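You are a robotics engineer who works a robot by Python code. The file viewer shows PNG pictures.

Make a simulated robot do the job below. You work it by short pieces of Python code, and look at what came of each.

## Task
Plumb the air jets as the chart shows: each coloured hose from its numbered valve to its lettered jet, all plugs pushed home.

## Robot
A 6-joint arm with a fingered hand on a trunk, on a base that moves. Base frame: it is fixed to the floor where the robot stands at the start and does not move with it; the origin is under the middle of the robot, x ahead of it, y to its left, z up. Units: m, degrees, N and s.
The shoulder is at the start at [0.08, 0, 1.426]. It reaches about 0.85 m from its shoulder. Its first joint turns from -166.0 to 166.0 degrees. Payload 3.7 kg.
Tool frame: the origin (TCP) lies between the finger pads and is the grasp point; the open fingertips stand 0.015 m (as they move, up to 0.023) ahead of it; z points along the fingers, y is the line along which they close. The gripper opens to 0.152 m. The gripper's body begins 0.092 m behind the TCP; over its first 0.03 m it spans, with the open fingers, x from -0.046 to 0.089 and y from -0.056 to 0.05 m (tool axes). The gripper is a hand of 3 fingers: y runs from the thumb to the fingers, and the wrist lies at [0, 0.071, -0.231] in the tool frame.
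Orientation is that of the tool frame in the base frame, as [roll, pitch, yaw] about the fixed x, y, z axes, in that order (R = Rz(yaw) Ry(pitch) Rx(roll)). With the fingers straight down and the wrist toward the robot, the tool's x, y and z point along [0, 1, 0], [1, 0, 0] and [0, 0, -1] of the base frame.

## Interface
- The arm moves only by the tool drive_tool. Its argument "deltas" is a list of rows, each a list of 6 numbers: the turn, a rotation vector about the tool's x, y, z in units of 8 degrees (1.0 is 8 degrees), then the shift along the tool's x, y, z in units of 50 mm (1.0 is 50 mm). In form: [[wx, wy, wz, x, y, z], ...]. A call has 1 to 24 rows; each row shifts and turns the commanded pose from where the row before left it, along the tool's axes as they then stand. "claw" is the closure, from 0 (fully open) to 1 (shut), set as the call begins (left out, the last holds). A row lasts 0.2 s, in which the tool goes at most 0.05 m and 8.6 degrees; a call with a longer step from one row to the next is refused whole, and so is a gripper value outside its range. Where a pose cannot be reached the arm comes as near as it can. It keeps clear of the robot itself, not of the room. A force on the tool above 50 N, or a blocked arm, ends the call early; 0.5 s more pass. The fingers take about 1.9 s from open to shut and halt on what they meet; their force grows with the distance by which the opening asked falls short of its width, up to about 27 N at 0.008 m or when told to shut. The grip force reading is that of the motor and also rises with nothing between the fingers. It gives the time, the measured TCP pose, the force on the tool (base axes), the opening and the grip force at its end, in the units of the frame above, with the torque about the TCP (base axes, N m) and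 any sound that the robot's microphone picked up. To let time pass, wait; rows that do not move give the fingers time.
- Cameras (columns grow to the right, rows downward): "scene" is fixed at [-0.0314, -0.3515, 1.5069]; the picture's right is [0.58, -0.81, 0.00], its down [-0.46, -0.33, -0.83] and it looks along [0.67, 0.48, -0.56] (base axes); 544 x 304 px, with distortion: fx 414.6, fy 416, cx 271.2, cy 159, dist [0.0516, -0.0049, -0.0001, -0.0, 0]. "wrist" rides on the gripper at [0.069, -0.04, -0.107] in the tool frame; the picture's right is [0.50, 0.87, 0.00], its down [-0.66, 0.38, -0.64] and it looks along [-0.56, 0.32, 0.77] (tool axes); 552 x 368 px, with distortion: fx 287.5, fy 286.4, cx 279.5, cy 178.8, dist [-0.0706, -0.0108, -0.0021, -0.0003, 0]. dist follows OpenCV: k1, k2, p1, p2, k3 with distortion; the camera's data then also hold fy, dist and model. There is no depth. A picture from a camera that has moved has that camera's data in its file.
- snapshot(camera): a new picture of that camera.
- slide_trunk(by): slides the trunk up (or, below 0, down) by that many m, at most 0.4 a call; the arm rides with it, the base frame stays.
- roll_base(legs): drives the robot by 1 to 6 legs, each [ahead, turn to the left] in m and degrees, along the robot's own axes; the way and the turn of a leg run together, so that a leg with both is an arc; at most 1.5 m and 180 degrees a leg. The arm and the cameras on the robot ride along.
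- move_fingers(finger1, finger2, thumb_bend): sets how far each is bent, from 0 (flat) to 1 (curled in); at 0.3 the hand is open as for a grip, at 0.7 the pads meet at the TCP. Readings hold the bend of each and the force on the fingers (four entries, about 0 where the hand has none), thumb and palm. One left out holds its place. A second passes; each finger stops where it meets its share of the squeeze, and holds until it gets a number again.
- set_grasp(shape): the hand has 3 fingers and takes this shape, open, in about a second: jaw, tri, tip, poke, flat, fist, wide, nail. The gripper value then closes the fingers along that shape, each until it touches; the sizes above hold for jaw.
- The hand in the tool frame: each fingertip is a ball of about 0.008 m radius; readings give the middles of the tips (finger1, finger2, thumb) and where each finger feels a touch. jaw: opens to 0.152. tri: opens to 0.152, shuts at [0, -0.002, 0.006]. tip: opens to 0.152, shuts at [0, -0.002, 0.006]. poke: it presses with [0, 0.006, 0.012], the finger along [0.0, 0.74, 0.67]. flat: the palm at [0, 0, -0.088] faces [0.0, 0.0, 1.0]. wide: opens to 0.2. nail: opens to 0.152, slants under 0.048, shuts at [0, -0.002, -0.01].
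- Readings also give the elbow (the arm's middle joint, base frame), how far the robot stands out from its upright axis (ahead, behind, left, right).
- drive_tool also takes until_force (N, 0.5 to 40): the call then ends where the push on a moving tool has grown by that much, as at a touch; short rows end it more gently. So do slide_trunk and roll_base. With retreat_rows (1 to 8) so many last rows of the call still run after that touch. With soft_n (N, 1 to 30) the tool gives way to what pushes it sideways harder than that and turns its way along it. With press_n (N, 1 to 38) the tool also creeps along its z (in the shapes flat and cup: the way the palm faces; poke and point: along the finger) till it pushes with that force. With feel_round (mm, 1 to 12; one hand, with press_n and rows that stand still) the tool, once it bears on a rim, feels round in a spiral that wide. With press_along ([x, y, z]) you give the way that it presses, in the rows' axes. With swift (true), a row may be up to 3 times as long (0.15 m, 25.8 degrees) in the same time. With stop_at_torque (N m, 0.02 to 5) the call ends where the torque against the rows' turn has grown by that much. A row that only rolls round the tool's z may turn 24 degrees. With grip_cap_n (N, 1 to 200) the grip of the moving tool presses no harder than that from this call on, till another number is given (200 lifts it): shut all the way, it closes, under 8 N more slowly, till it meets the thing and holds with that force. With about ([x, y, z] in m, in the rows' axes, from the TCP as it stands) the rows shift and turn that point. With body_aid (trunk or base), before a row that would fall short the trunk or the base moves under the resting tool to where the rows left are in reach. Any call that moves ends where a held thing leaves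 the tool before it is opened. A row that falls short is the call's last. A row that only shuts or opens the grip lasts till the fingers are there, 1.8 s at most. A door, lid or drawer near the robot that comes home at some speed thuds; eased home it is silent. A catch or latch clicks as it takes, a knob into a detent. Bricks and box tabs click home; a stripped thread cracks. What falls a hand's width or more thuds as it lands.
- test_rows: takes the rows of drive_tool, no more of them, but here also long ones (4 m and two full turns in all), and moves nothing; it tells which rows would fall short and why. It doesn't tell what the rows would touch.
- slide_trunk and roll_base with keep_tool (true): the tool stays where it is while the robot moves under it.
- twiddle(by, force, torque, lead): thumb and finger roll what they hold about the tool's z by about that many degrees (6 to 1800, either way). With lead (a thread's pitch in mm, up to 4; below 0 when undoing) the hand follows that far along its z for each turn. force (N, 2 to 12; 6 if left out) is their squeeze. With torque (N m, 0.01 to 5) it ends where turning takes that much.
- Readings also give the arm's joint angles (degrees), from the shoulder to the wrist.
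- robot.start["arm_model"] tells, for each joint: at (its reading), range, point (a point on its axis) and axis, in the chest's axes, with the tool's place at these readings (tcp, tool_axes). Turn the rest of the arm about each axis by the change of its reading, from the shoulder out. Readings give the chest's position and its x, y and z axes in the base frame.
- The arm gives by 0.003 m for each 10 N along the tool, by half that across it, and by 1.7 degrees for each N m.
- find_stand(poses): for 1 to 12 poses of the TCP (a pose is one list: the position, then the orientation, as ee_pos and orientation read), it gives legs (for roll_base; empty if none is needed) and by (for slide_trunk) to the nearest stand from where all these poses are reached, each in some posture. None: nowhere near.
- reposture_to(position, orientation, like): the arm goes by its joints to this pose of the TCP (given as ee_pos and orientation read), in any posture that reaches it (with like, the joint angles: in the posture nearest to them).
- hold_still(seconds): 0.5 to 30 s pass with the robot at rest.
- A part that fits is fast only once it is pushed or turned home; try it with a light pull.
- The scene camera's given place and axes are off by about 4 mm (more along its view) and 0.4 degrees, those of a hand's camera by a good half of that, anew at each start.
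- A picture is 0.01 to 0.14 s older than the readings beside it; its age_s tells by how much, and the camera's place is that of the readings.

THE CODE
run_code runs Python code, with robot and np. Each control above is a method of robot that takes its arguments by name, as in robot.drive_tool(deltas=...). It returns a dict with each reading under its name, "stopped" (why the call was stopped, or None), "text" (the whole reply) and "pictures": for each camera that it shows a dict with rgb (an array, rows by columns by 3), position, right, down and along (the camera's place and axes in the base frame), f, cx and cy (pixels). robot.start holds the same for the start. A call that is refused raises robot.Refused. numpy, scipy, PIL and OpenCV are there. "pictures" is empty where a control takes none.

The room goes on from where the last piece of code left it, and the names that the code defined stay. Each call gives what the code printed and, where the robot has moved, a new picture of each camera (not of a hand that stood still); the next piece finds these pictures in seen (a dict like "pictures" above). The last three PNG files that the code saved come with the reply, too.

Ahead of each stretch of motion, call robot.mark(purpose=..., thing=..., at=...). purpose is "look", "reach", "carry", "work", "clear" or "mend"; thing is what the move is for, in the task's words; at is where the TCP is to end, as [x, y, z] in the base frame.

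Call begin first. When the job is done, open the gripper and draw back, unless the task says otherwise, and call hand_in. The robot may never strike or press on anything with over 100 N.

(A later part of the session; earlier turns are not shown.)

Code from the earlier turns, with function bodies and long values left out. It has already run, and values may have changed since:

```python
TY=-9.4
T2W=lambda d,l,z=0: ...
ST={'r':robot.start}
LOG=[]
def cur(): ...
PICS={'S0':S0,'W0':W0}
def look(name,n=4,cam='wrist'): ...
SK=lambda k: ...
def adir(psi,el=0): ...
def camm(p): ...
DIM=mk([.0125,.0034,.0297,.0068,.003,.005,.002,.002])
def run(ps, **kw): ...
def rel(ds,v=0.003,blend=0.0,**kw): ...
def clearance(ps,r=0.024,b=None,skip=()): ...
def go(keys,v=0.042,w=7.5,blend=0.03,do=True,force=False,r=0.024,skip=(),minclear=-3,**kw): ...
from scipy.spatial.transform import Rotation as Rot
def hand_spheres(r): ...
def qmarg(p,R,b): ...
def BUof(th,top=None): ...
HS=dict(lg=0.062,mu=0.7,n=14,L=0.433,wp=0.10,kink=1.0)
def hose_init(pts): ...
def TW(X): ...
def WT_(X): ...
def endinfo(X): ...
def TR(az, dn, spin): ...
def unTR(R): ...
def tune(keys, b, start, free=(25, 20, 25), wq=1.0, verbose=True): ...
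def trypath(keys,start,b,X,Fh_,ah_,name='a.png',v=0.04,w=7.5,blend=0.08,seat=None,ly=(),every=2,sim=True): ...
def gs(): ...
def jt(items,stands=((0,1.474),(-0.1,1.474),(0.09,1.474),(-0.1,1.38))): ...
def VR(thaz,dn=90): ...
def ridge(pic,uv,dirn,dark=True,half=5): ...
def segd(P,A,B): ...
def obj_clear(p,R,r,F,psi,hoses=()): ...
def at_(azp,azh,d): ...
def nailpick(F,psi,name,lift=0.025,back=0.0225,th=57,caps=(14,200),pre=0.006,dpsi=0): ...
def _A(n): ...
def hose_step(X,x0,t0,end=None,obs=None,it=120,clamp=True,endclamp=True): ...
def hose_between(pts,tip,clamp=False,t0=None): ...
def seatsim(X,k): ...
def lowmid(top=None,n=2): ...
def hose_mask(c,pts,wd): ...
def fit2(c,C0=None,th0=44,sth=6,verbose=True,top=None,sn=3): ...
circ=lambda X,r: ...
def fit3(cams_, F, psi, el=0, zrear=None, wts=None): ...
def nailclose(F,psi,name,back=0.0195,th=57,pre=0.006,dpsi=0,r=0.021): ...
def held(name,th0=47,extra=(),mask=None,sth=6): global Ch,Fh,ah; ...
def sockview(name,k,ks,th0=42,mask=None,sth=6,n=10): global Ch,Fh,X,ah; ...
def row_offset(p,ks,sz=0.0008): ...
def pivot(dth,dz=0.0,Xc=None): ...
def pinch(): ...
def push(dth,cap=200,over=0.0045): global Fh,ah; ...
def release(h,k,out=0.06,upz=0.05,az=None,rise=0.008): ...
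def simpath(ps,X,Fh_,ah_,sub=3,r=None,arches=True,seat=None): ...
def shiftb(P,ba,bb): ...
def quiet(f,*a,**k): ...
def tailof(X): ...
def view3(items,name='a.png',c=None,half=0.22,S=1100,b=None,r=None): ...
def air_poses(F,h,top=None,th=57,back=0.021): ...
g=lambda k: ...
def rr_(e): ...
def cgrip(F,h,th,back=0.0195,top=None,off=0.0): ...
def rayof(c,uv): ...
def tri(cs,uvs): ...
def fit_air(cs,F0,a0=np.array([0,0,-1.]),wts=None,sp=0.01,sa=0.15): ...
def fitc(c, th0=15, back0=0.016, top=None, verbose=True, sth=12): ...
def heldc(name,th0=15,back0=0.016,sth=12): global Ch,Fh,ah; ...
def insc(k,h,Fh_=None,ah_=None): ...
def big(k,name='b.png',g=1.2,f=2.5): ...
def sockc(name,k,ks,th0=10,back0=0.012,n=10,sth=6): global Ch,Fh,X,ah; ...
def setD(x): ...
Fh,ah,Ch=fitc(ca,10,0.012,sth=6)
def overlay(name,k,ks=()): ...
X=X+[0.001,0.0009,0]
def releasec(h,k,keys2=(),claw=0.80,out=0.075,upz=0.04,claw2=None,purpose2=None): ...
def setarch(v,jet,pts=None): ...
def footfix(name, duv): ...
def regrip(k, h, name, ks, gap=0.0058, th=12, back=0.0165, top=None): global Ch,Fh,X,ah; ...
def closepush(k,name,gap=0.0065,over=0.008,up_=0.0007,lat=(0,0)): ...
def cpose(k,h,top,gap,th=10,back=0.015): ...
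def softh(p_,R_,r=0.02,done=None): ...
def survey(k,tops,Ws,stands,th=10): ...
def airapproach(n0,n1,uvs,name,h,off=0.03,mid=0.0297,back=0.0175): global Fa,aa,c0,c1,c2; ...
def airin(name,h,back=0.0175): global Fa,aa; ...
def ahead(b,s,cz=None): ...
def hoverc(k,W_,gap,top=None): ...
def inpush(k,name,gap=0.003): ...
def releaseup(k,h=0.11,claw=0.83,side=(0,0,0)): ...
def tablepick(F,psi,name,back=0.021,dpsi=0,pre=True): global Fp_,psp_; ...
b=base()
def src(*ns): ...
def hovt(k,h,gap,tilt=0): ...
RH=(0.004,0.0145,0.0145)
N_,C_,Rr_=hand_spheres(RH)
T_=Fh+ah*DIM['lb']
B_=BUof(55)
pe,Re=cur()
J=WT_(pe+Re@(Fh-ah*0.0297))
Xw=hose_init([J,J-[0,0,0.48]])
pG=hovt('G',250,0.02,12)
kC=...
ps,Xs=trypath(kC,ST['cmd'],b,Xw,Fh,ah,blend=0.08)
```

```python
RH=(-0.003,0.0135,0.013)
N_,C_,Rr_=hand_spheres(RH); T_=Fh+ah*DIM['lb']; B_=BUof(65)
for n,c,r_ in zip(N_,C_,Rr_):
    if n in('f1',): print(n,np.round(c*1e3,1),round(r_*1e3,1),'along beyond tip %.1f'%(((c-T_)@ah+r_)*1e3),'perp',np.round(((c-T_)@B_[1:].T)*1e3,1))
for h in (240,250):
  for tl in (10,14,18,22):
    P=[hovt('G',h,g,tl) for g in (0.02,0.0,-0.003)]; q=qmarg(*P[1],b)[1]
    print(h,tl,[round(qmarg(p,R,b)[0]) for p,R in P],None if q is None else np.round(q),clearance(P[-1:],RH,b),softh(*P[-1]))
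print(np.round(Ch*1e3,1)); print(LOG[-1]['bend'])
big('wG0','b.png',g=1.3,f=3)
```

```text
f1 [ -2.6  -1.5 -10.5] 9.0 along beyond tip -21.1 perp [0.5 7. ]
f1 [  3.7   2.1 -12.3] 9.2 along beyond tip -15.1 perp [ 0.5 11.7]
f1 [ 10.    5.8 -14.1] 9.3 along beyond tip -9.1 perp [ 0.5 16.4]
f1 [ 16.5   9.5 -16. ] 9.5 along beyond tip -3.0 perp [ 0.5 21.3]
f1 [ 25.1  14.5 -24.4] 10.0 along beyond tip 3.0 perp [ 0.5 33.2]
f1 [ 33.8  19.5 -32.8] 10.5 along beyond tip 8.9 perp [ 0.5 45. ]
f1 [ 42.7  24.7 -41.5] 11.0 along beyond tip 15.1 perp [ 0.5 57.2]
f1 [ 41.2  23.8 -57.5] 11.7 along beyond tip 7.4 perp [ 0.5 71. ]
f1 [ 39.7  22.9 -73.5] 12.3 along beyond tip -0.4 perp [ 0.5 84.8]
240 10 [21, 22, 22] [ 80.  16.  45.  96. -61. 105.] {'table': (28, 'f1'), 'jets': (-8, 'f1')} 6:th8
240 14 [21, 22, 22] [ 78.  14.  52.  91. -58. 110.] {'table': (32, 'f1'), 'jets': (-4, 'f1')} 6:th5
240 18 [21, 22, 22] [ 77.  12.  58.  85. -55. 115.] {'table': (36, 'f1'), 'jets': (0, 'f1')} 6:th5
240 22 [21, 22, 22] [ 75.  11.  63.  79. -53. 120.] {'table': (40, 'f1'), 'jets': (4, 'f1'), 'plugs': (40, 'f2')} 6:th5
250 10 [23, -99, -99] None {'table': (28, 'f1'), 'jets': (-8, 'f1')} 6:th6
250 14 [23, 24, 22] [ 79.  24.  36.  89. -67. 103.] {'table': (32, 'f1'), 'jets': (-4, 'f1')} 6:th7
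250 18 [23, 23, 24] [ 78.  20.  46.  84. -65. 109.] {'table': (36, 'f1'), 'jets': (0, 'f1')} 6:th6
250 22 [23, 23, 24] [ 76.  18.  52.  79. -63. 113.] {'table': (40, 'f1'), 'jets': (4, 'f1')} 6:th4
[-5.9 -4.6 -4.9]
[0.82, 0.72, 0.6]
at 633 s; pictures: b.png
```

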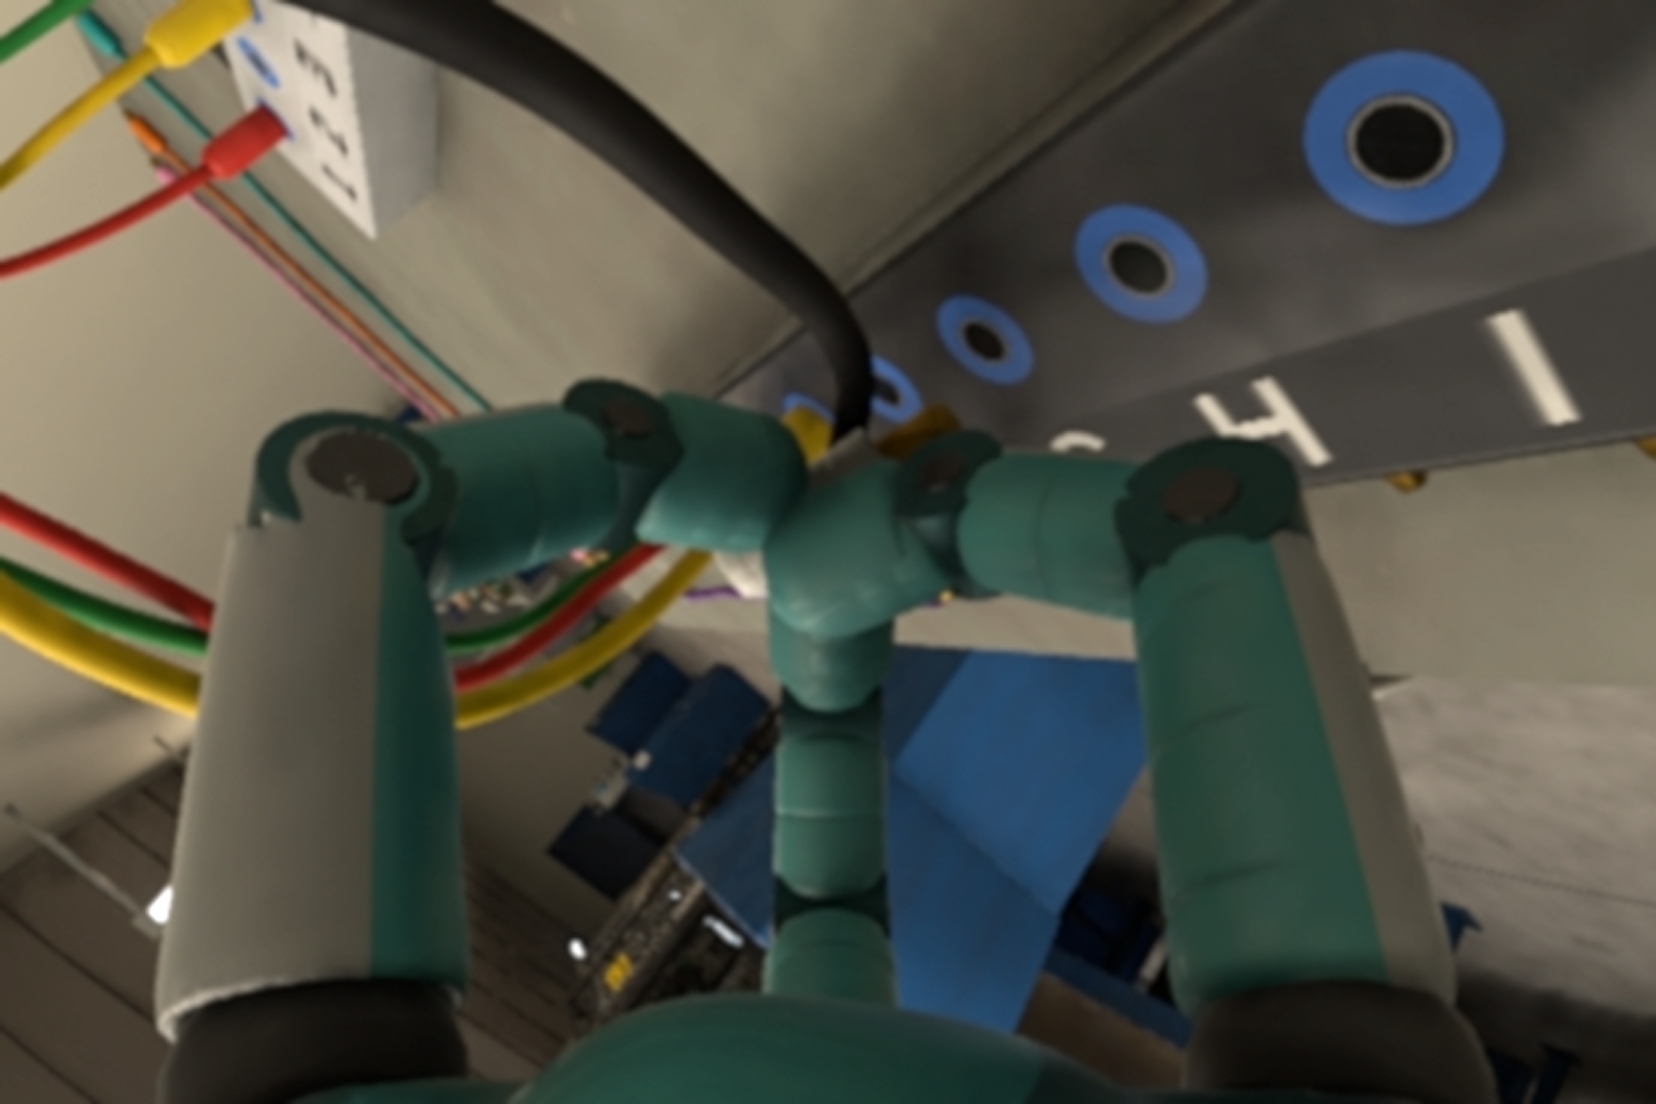

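```python
def corrt(X,gap,tilt):
    pe,Re=cur(); pc,Rc_=ST['cmd']; aw=Re@ah; t0=np.degrees(np.arccos(-aw[2])); ax=np.cross(aw,[0,0,-1.]); ax/=np.linalg.norm(ax)
    Rn_=Rot.from_rotvec(ax*np.radians(t0-tilt)).as_matrix()@Re
    pn_=X+[0,0,gap]-Rn_@(Fh+ah*DIM['lb']); return pc+(pn_-pe),Rn_@Re.T@Rc_
robot.mark(purpose='work',thing='white hose, plug into jet G',at=[float(x) for x in X+[0,0,0.02]])
go([corrt(X,0.003,19)],v=0.008,w=4,r=RH,minclear=-5); gs()
sockview('wG1','G',['G','H','I'],th0=65)
```

```text
rows 4 margin 49 maxstep 4 minJ6 62 end [ 77.  18.  52.  81. -62. 116.] | every row is in reach | {'jets': (8, 'f1')}
t 634.7 pos [0.4992, -0.0539, 0.9004] ori [-152.4, 38.2, -79.6] F [-0.5, 0.6, 0.0] ff [3.4, 16.5, 18.9, 0.0] chz 1.4749 stop  []
[3.4, 16.5, 18.9] [[-1.3, -1.6, -18.6], [-11.6, 6.8, -6.8], [-0.2, -13.0, -7.8]] [[-5.4, -4.9, -10.7], [-9.0, 1.4, -4.0], [-2.4, -9.2, -3.7]]
back 18.7 theta 68.0 ntilt -2.4 seat 1.1 0.1 sc 1.63 tip [19.1 10.8  7. ]
row [ 2.5  0.9 -0.1] 1.35
tip rel [-1.  -1.2  4.5]
tilt 22.2 [-0.16 -0.34 -0.93]
at 635 s; pictures: scene, wrist, a.png
```

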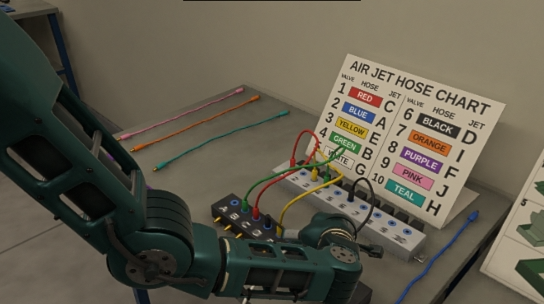

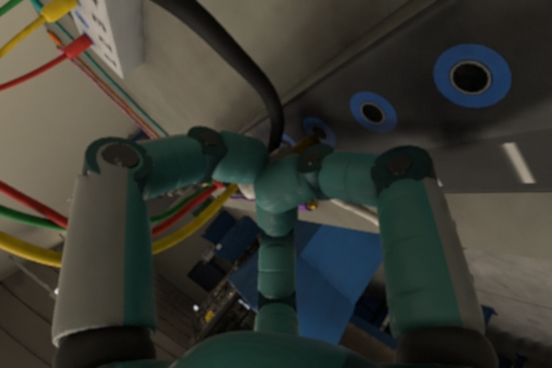

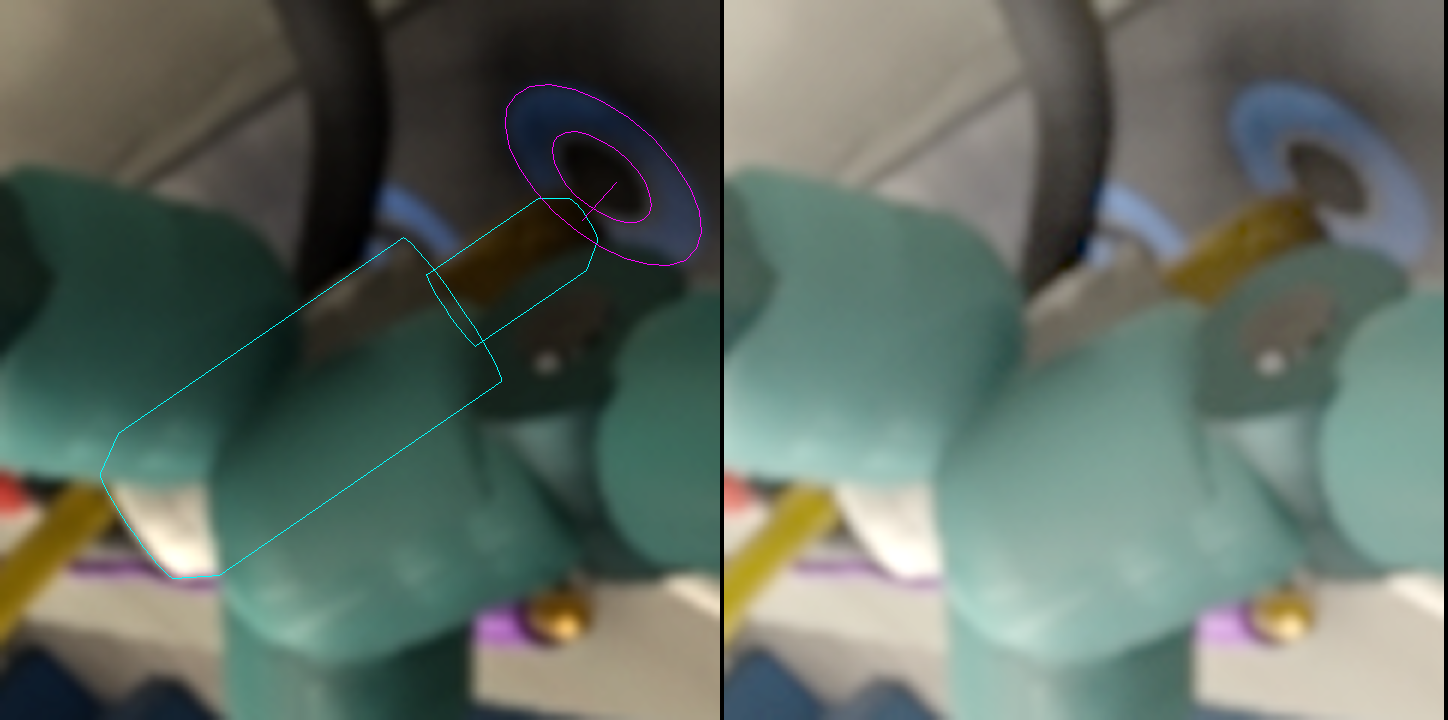

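```python
r=rel([(0.001,0.0011,-0.002),(0.001,0.0011,-0.009)],v=0.002,until_force=3); gs()
look('wG2',8); overlay('wG2','G'); print(clearance([cur()],RH))
```

```text
t 636.5 pos [0.4984, -0.0528, 0.8951] ori [-152.5, 38.2, -79.6] F [-0.1, 0.4, 0.8] ff [3.2, 19.0, 21.4, 0.0] chz 1.4748 stop stopped in row 5: the force on the tool changed by as much a []
[3.2, 19.0, 21.4] [[-2.1, -2.6, -18.3], [-11.6, 6.8, -6.8], [-0.2, -13.0, -7.8]] [[-6.0, -4.8, -12.2], [-9.1, 1.1, -3.7], [-3.6, -9.0, -4.0]]
tip rel [-1.8 -0.1 -0.8] tilt 22.3
{'table': (38, 'f1'), 'jets': (2, 'f1')}
at 637 s; pictures: scene, wrist, a.png
```

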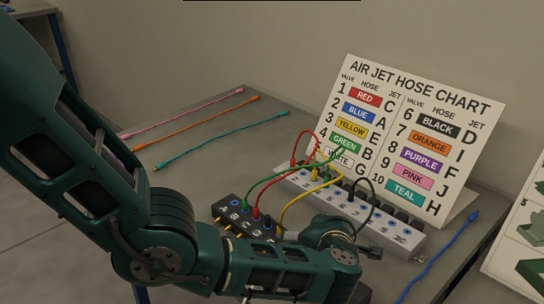

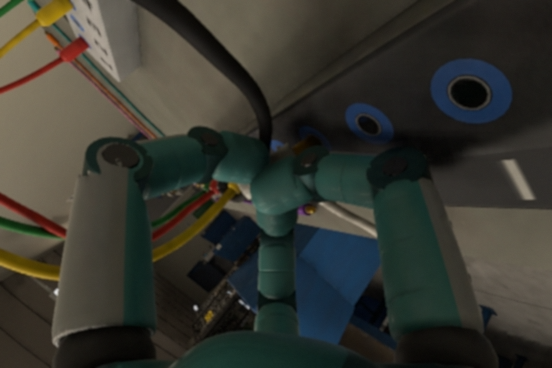

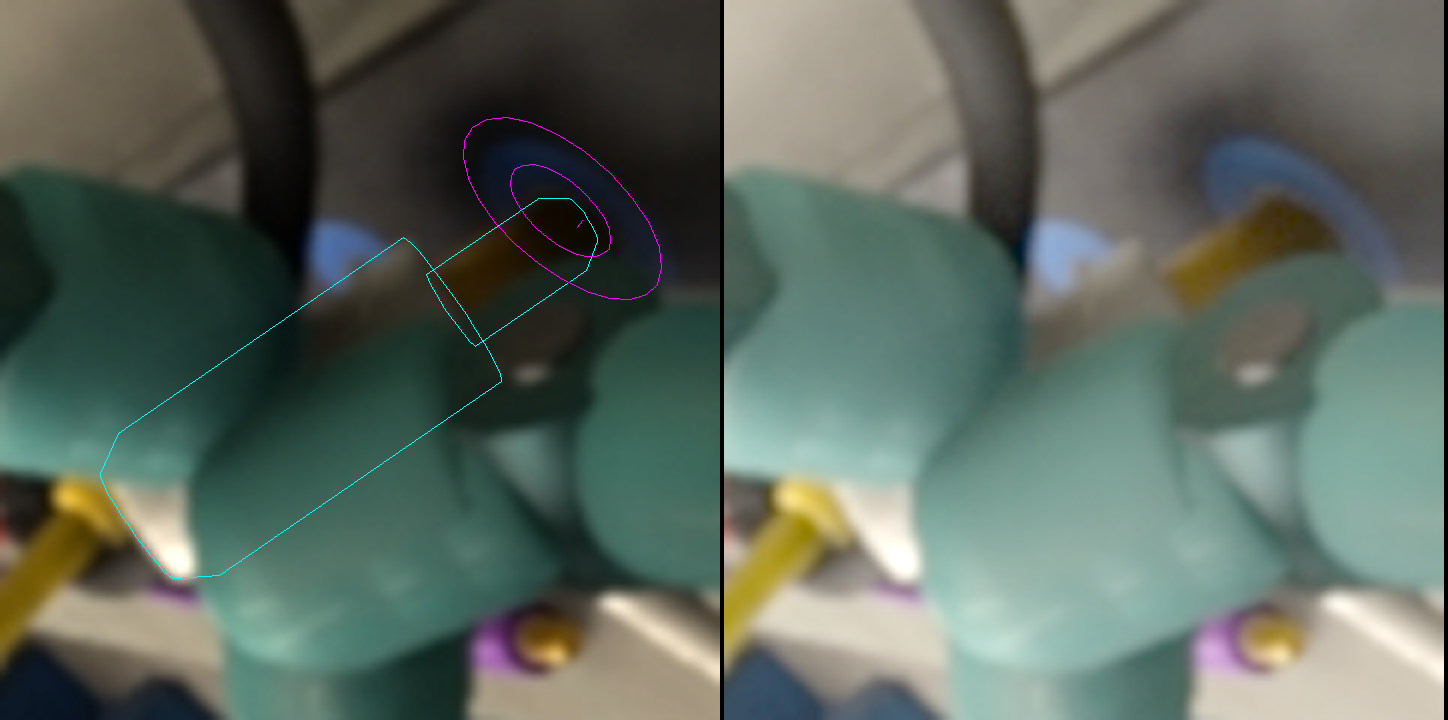

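```python
c=camm(PICS['wG2']); x,v=row_offset(c,['H','I']); print(np.round(x*1e3,1),v)
x2,v=row_offset(c,['G','H','I']); print(np.round(x2*1e3,1),v)
pe,Re=cur(); print(np.round((ST['cmd'][0]-pe)*1e3,1), np.round((pe+Re@(Fh+ah*DIM['lb'])-SK('G')-x2)*1e3,1)); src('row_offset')
```

```text
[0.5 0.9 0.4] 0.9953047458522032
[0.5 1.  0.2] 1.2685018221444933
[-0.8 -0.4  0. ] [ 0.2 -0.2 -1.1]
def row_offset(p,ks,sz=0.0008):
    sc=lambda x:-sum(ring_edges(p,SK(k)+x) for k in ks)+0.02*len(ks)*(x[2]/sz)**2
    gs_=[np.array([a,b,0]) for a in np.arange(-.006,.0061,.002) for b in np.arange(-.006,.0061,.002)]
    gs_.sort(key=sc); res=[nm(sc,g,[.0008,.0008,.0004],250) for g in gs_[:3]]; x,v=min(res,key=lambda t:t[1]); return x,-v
at 637 s; pictures: none, as the robot has not moved
```

```python
X=SK('G')+x2
k1=corrt(X,-0.0018,26); k2=corrt(X,-0.0065,28)
go([k1,k2],v=0.002,w=2,r=RH,minclear=-6,until_force=4.5,blend=0.001); gs()
look('wG3',8); overlay('wG3','G'); print(clearance([cur()],RH))
```

```text
rows 6 margin 49 maxstep 3 minJ6 58 end [ 74.  16.  55.  75. -58. 119.] | every row is in reach | {'table': (38, 'f1'), 'jets': (2, 'f1'), 'plugs': (39, 'f2')}
t 638.9 pos [0.4985, -0.0532, 0.8947] ori [-155.5, 35.7, -81.5] F [0.9, -0.1, 1.5] ff [0.1, 24.2, 26.8, 0.0] chz 1.4748 stop stopped in row 4: the force on the tool changed by as much a []
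[0.1, 24.2, 26.8] [[-5.7, -2.6, -19.5], [-11.6, 6.8, -6.8], [-0.2, -13.6, -7.6]] [[0.0, 0.0, 0.0], [-9.6, 2.4, -3.1], [-4.5, -9.0, -2.4]]
tip rel [-0.5 -1.6 -0.8] tilt 25.7
{'jets': (6, 'f1')}
at 639 s; pictures: scene, wrist, a.png
```

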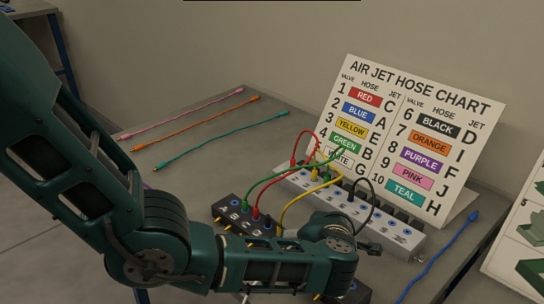

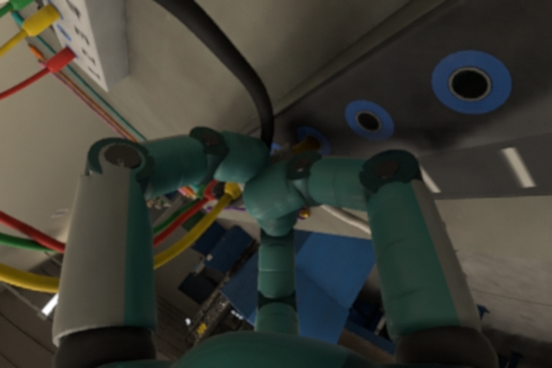

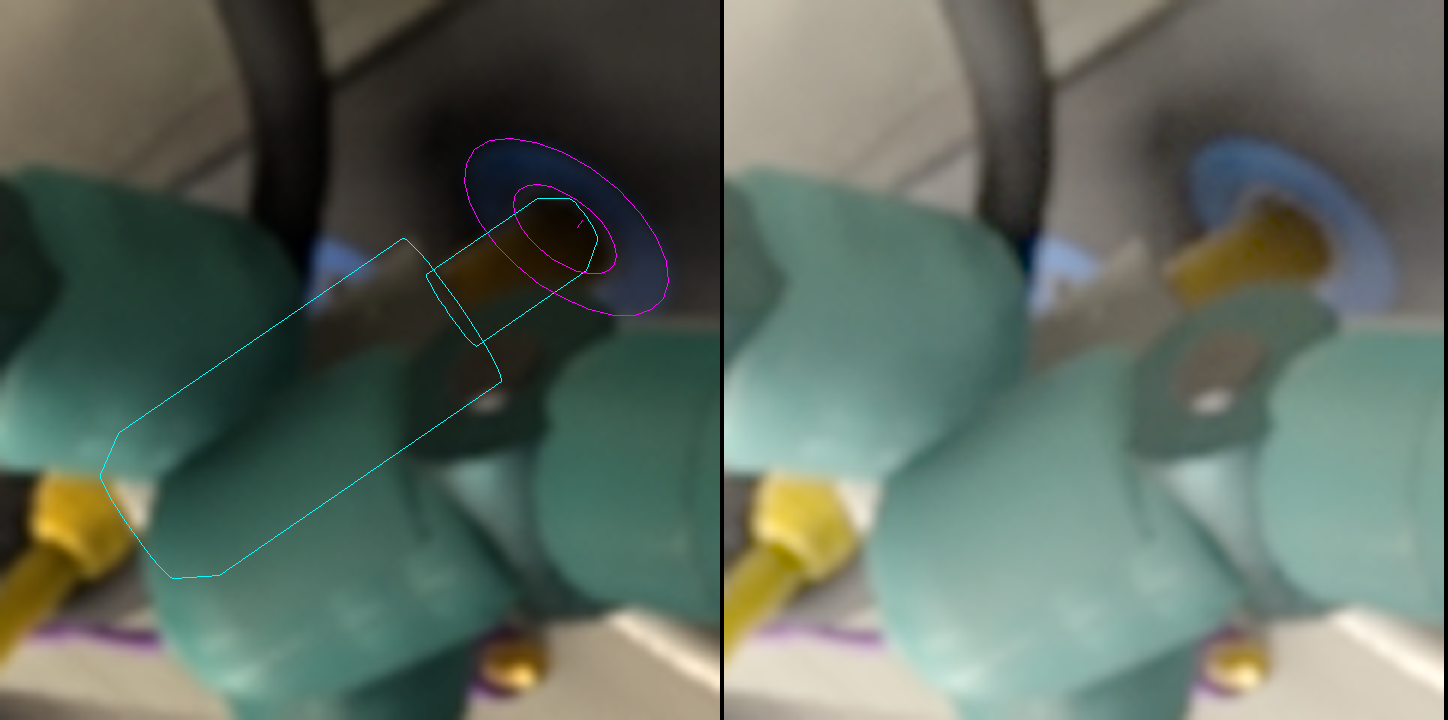

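```python
d=-adir(250+TY)*0.0007+T2W(0.0004,0,0)
k0=corrt(X+d,0.0003,23); k1=corrt(X+d,-0.0015,22); k2=corrt(X+d-adir(250+TY)*0.0,-0.0075,22)
print(np.round((k0[0]-ST['cmd'][0])*1e3,1))
go([k0,k1,k2],v=0.0018,w=2.5,r=RH,minclear=-6,until_force=4.5,blend=0.0005); gs()
look('wG4',8); overlay('wG4','G'); print(clearance([cur()],RH))
```

```text
[0.6 1.4 1.7]
rows 7 margin 38 maxstep 3 minJ6 61 end [ 78.  21.  40.  87. -63. 107.] | every row is in reach | {'table': (28, 'f1'), 'jets': (-8, 'f1')}
Traceback (most recent call last):
  File "code351", line 4, in <module>
    go([k0,k1,k2],v=0.0018,w=2.5,r=RH,minclear=-6,until_force=4.5,blend=0.0005); gs()
    ~~^^^^^^^^^^^^^^^^^^^^^^^^^^^^^^^^^^^^^^^^^^^^^^^^^^^^^^^^^^^^^^^^^^^^^^^^^
  File "code69", line 34, in go
    if not force and (not t.startswith('every') or any(x[0]<minclear for x in cl.values())): raise RuntimeError('path not safe')
                                                                                             ^^^^^^^^^^^^^^^^^^^^^^^^^^^^^^^^^^^
RuntimeError: path not safe
at 639 s; pictures: scene, wrist
```

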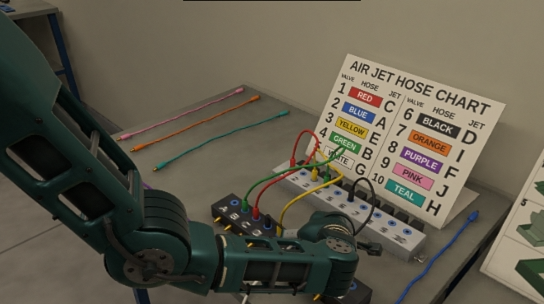

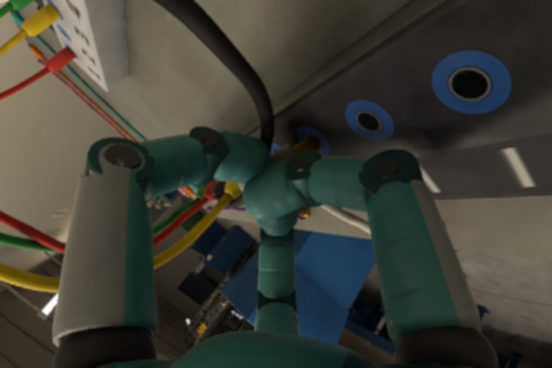

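```python
RH=(-0.006,0.0135,0.013)
k0=corrt(X+d,0.0003,24.5); k1=corrt(X+d,-0.0015,24); k2=corrt(X+d,-0.0068,24)
go([k0,k1,k2],v=0.0018,w=2.5,r=RH,minclear=-8,until_force=4.5,blend=0.0005); gs()
look('wG4',8); overlay('wG4','G'); print(clearance([cur()],RH))
```

```text
rows 7 margin 43 maxstep 2 minJ6 61 end [ 77.  20.  45.  84. -61. 110.] | every row is in reach | {'table': (32, 'f1'), 'jets': (-4, 'f1')}
t 640.8 pos [0.4986, -0.0509, 0.8943] ori [-154.7, 36.6, -80.9] F [-0.5, 0.0, 1.5] ff [0.0, 24.5, 27.9, 0.0] chz 1.4748 stop stopped in row 7: the force on the tool changed by as much a []
[0.0, 24.5, 27.9] [[-5.7, -3.3, -19.3], [-11.8, 6.5, -6.1], [-0.2, -13.6, -7.6]] [[0.0, 0.0, 0.0], [-9.5, 1.7, -3.0], [-3.7, -8.8, -3.4]]
tip rel [-0.2  1.  -1.4] tilt 24.6
{'jets': (5, 'f1')}
at 641 s; pictures: scene, wrist, a.png
```

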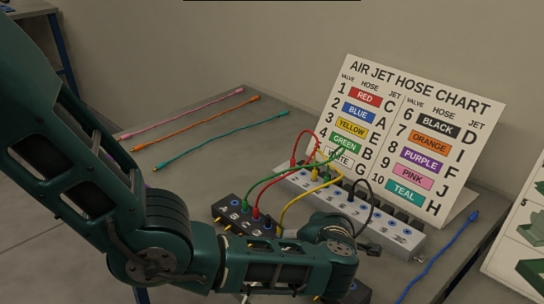

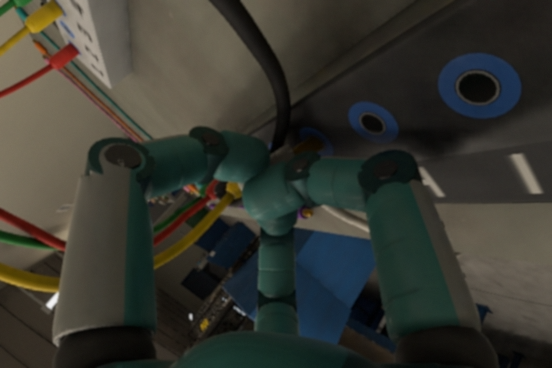

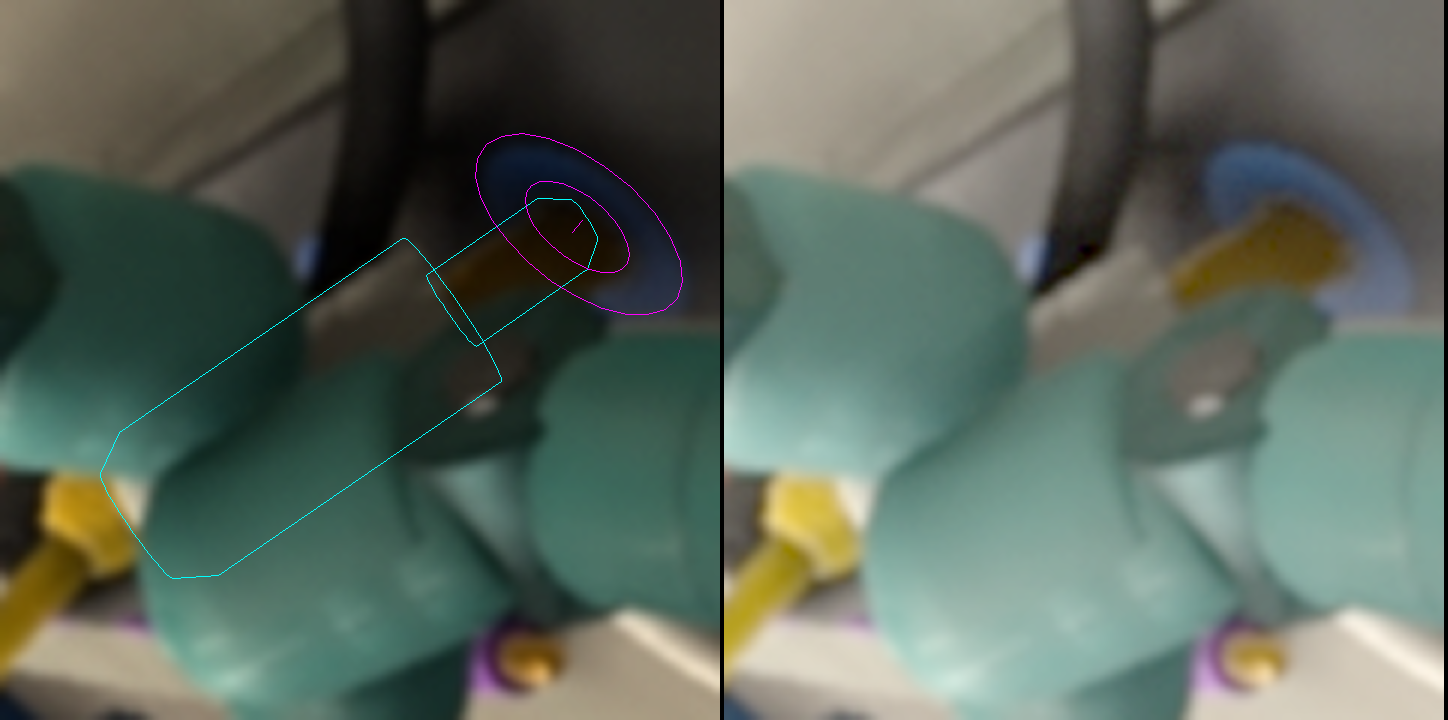

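```python
pe,Re=cur(); dC=pe+Re@Ch-X; print(np.round(dC*1e3,1), np.degrees(np.arctan2(np.hypot(*dC[:2]),dC[2]+0.0014)))
u=-dC*[1,1,0]; print(np.round((ST['cmd'][0]-pe)*1e3,1))
r=rel([u*0.55+[0,0,-0.0003]],v=0.0016,until_force=9); gs()
def refit(name,th0,sth=8):
    global Fh,ah,Ch
    c=camm(look(name,8)); Fh,ah,Ch=fit2(c,th0=th0,sth=sth); overlay(name,KK)
KK='G'; refit('wG5',58); pinch()
```

```text
[ 7.3 11.6 26.9] 25.91836637691054
[ 0.1 -0.3  0. ]
t 642.1 pos [0.4976, -0.0548, 0.8958] ori [-154.6, 36.7, -80.9] F [3.5, 2.0, 4.9] ff [0.0, 22.4, 26.6, 0.1] chz 1.4745 stop  []
[0.0, 22.4, 26.6] [[-5.7, -3.3, -19.3], [-11.8, 6.5, -6.1], [-0.3, -13.9, -6.2]] [[0.0, 0.0, 0.0], [-8.4, 1.3, -2.8], [-3.3, -9.2, -3.1]]
back 18.0 theta 65.5 ntilt -0.1 seat -0.1 1.0 sc 1.59 tip [18.5 10.3  8.7]
tip rel [-0.1 -1.4 -0.7] tilt 21.9
pinch [ 5.5  8.5 27.6] seated at 18.0
at 642 s; pictures: scene, wrist, a.png
```

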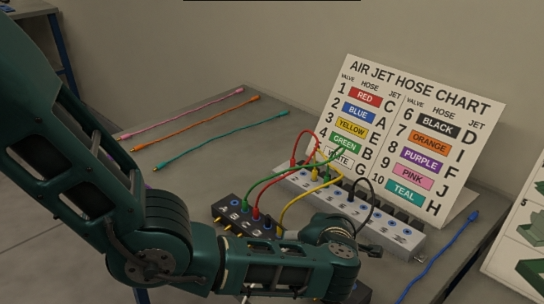

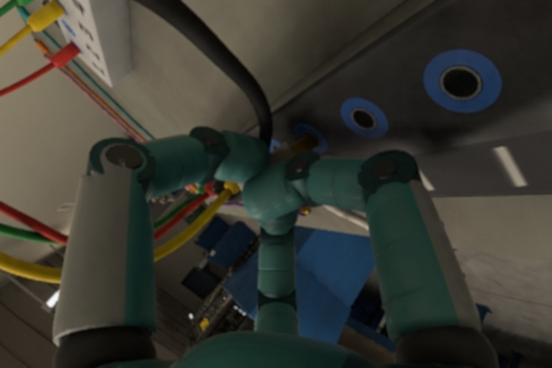

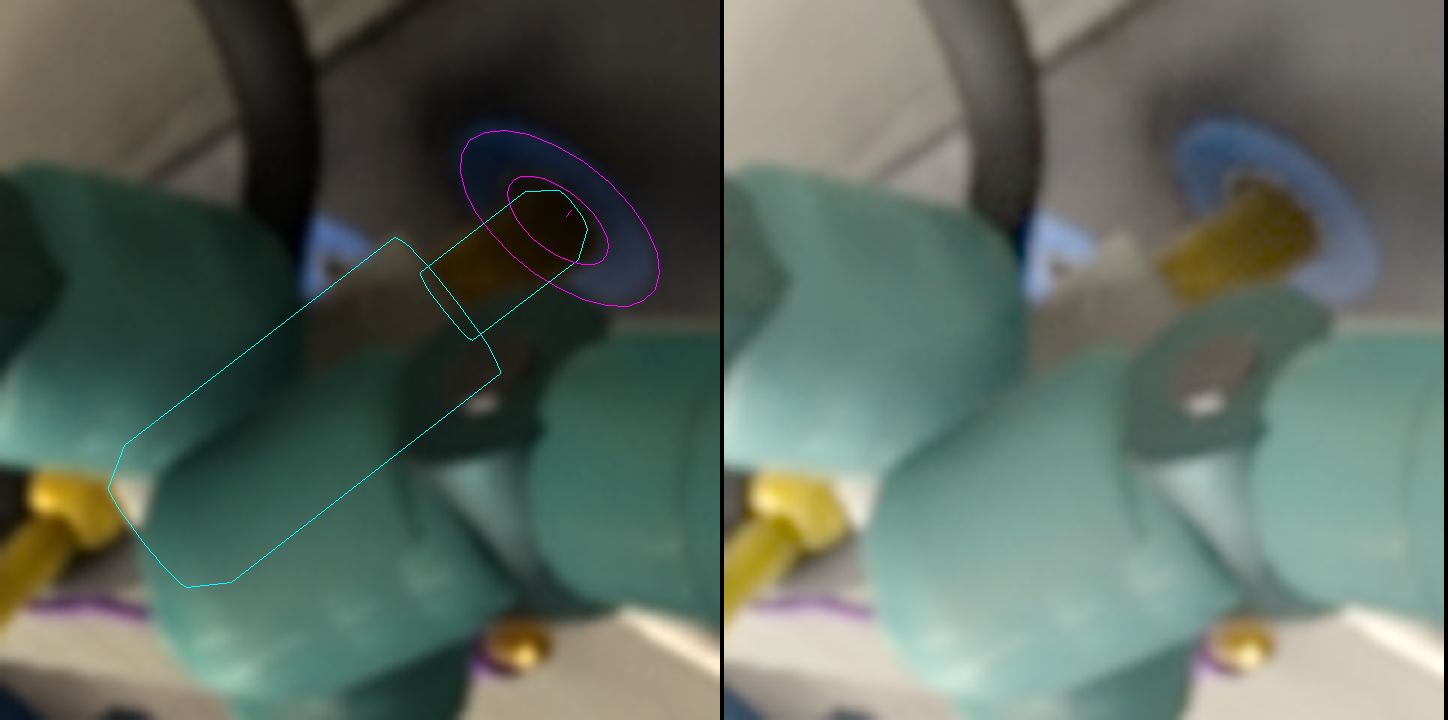

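```python
r=rel([(-0.0028,-0.0058,-0.0004)],v=0.0014,until_force=8); gs()
refit('wG6',55); pinch()
```

```text
t 644.0 pos [0.4942, -0.0603, 0.8969] ori [-154.3, 36.9, -80.5] F [2.9, 5.1, 8.0] ff [0.2, 24.7, 25.7, 0.0] chz 1.4763 stop  []
[0.2, 24.7, 25.7] [[-5.7, -3.3, -19.3], [-11.8, 6.5, -6.1], [-0.3, -13.9, -6.2]] [[0.0, 0.0, 0.0], [-10.0, 2.2, -3.0], [-4.2, -8.6, -3.3]]
back 17.9 theta 57.2 ntilt -0.5 seat 0.7 0.2 sc 1.60 tip [15.9  8.9 13.2]
tip rel [-1.  -2.2 -0.9] tilt 13.3
pinch [ 2.7  3.7 28.7] seated at 17.9
at 644 s; pictures: scene, wrist, a.png
```

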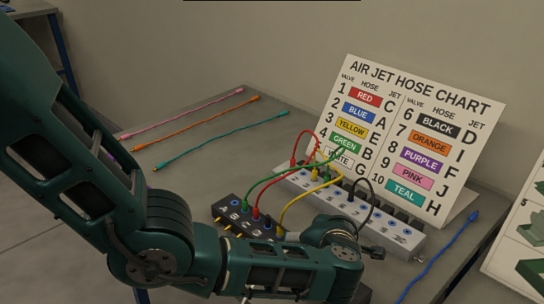

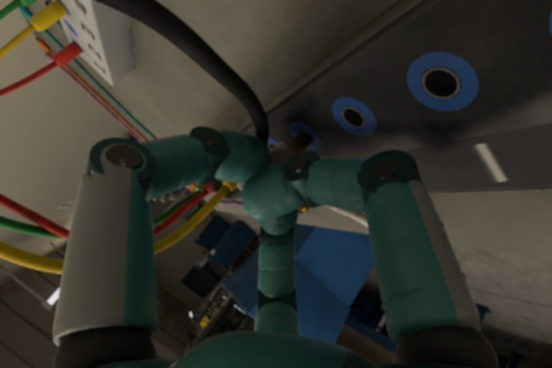

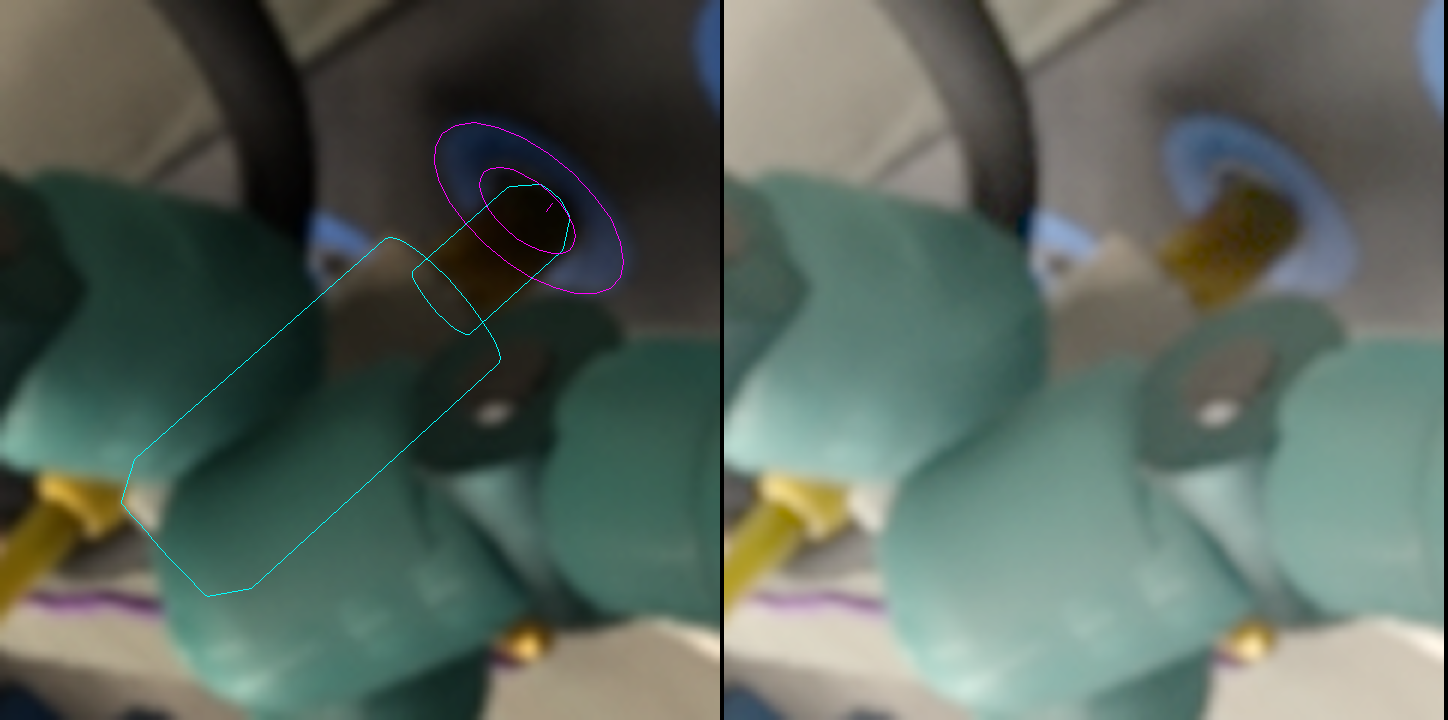

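```python
r=rel([(-0.0021,-0.0034,0.0)],v=0.0014,until_force=8); gs()
pe,Re=cur(); pc,Rc_=ST['cmd']; print(np.round((pc-pe)*1e3,1)); refit('wG7',50); pinch()
```

```text
t 644.9 pos [0.4934, -0.0629, 0.8971] ori [-154.0, 37.0, -80.4] F [3.2, 7.6, 10.3] ff [1.5, 25.7, 25.0, 0.0] chz 1.4763 stop  []
[1.5, 25.7, 25.0] [[-5.7, -3.3, -19.3], [-11.8, 6.5, -6.1], [-0.3, -13.9, -6.2]] [[-10.3, -4.8, -12.9], [-9.5, 1.8, -2.3], [-2.9, -8.9, -1.4]]
[-3.7 -3.9 -3.5]
back 17.2 theta 51.1 ntilt -0.6 seat 0.6 0.4 sc 1.53 tip [14.   7.8 15.7]
tip rel [-0.1 -1.9 -1. ] tilt 7.0
pinch [ 1.9  1.2 28.5] seated at 17.2
at 645 s; pictures: scene, wrist, a.png
```

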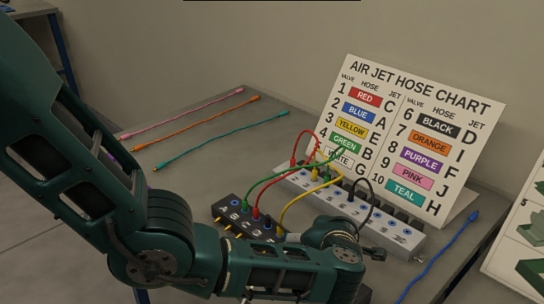

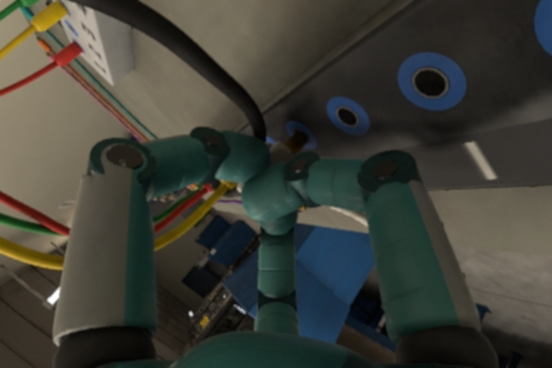

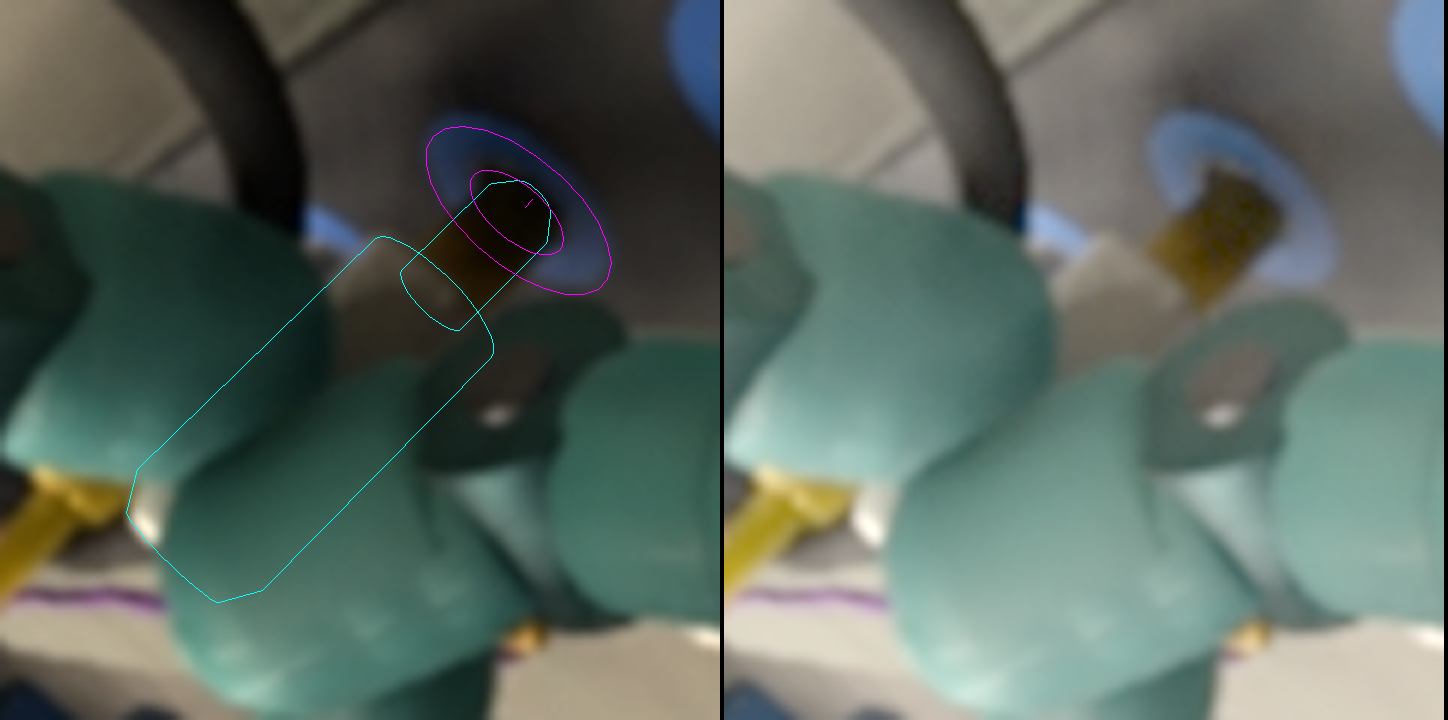

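```python
r=rel([(0.0033,0.0046,0.001),(0.0033,0.0046,-0.0018)],v=0.0018); gs()
pe,Re=cur(); pc,Rc_=ST['cmd']; print(np.round((pc-pe)*1e3,1)); refit('wG8',50); pinch()
```

```text
t 646.4 pos [0.4945, -0.0599, 0.8951] ori [-154.3, 36.8, -80.6] F [1.7, 3.2, 8.5] ff [0.4, 25.2, 26.2, 0.0] chz 1.4757 stop  []
[0.4, 25.2, 26.2] [[-6.6, -4.0, -20.2], [-11.8, 6.5, -6.1], [0.0, -11.7, -5.9]] [[-8.6, -5.7, -13.0], [-9.9, 2.3, -2.0], [-3.6, -9.1, -2.3]]
[-1.5 -2.3 -3.3]
back 16.8 theta 51.0 ntilt -2.5 seat 0.8 0.6 sc 1.50 tip [13.1  8.6 15.8]
tip rel [ 0.1  1.9 -2.8] tilt 7.6
pinch [ 3.   4.5 26.3] seated at 16.8
at 647 s; pictures: scene, wrist, a.png
```

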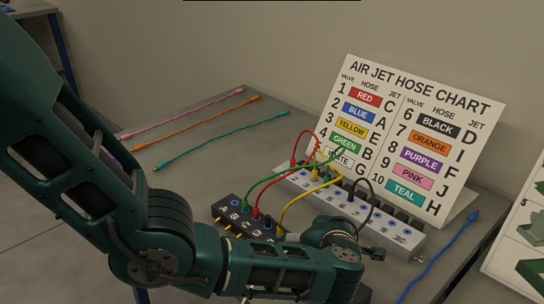

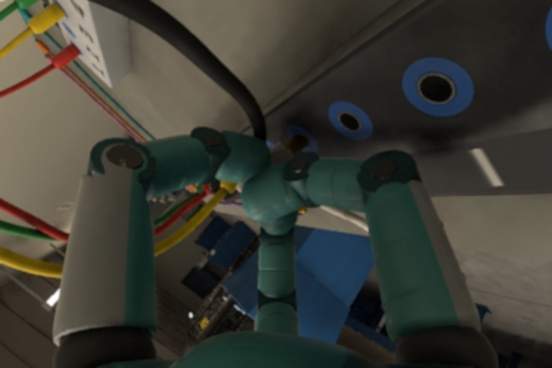

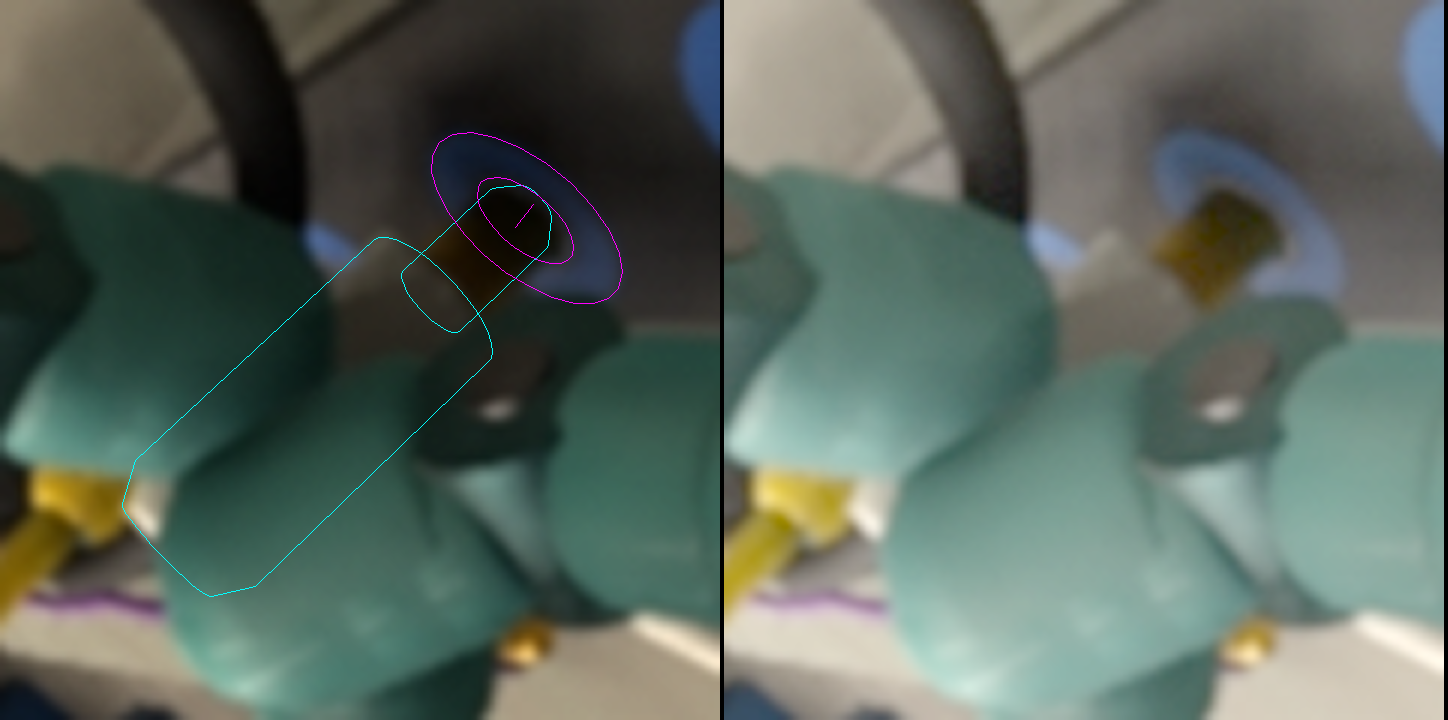

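```python
r=rel([(-0.0022,-0.0042,0.0003)],v=0.0014,until_force=8); gs()
pe,Re=cur(); pc,Rc_=ST['cmd']; print(np.round((pc-pe)*1e3,1)); refit('wG9',46); pinch()
```

```text
t 647.9 pos [0.4932, -0.0643, 0.8946] ori [-154.2, 37.0, -80.6] F [3.2, 6.4, 7.8] ff [1.8, 27.8, 28.2, 0.0] chz 1.4748 stop  []
[1.8, 27.8, 28.2] [[-7.1, -3.8, -21.2], [-11.8, 6.5, -6.1], [0.4, -13.6, -6.6]] [[-8.5, -5.2, -13.0], [-9.6, 1.9, -2.4], [-3.8, -9.0, -1.9]]
[-2.4 -2.1 -2.5]
back 17.4 theta 44.1 ntilt -4.6 seat 0.9 0.1 sc 1.38 tip [10.6  8.3 19. ]
tip rel [-0.1  1.4 -3.9] tilt 4.5
pinch [ 2.   0.3 25.9] seated at 17.4
at 648 s; pictures: scene, wrist, a.png
```

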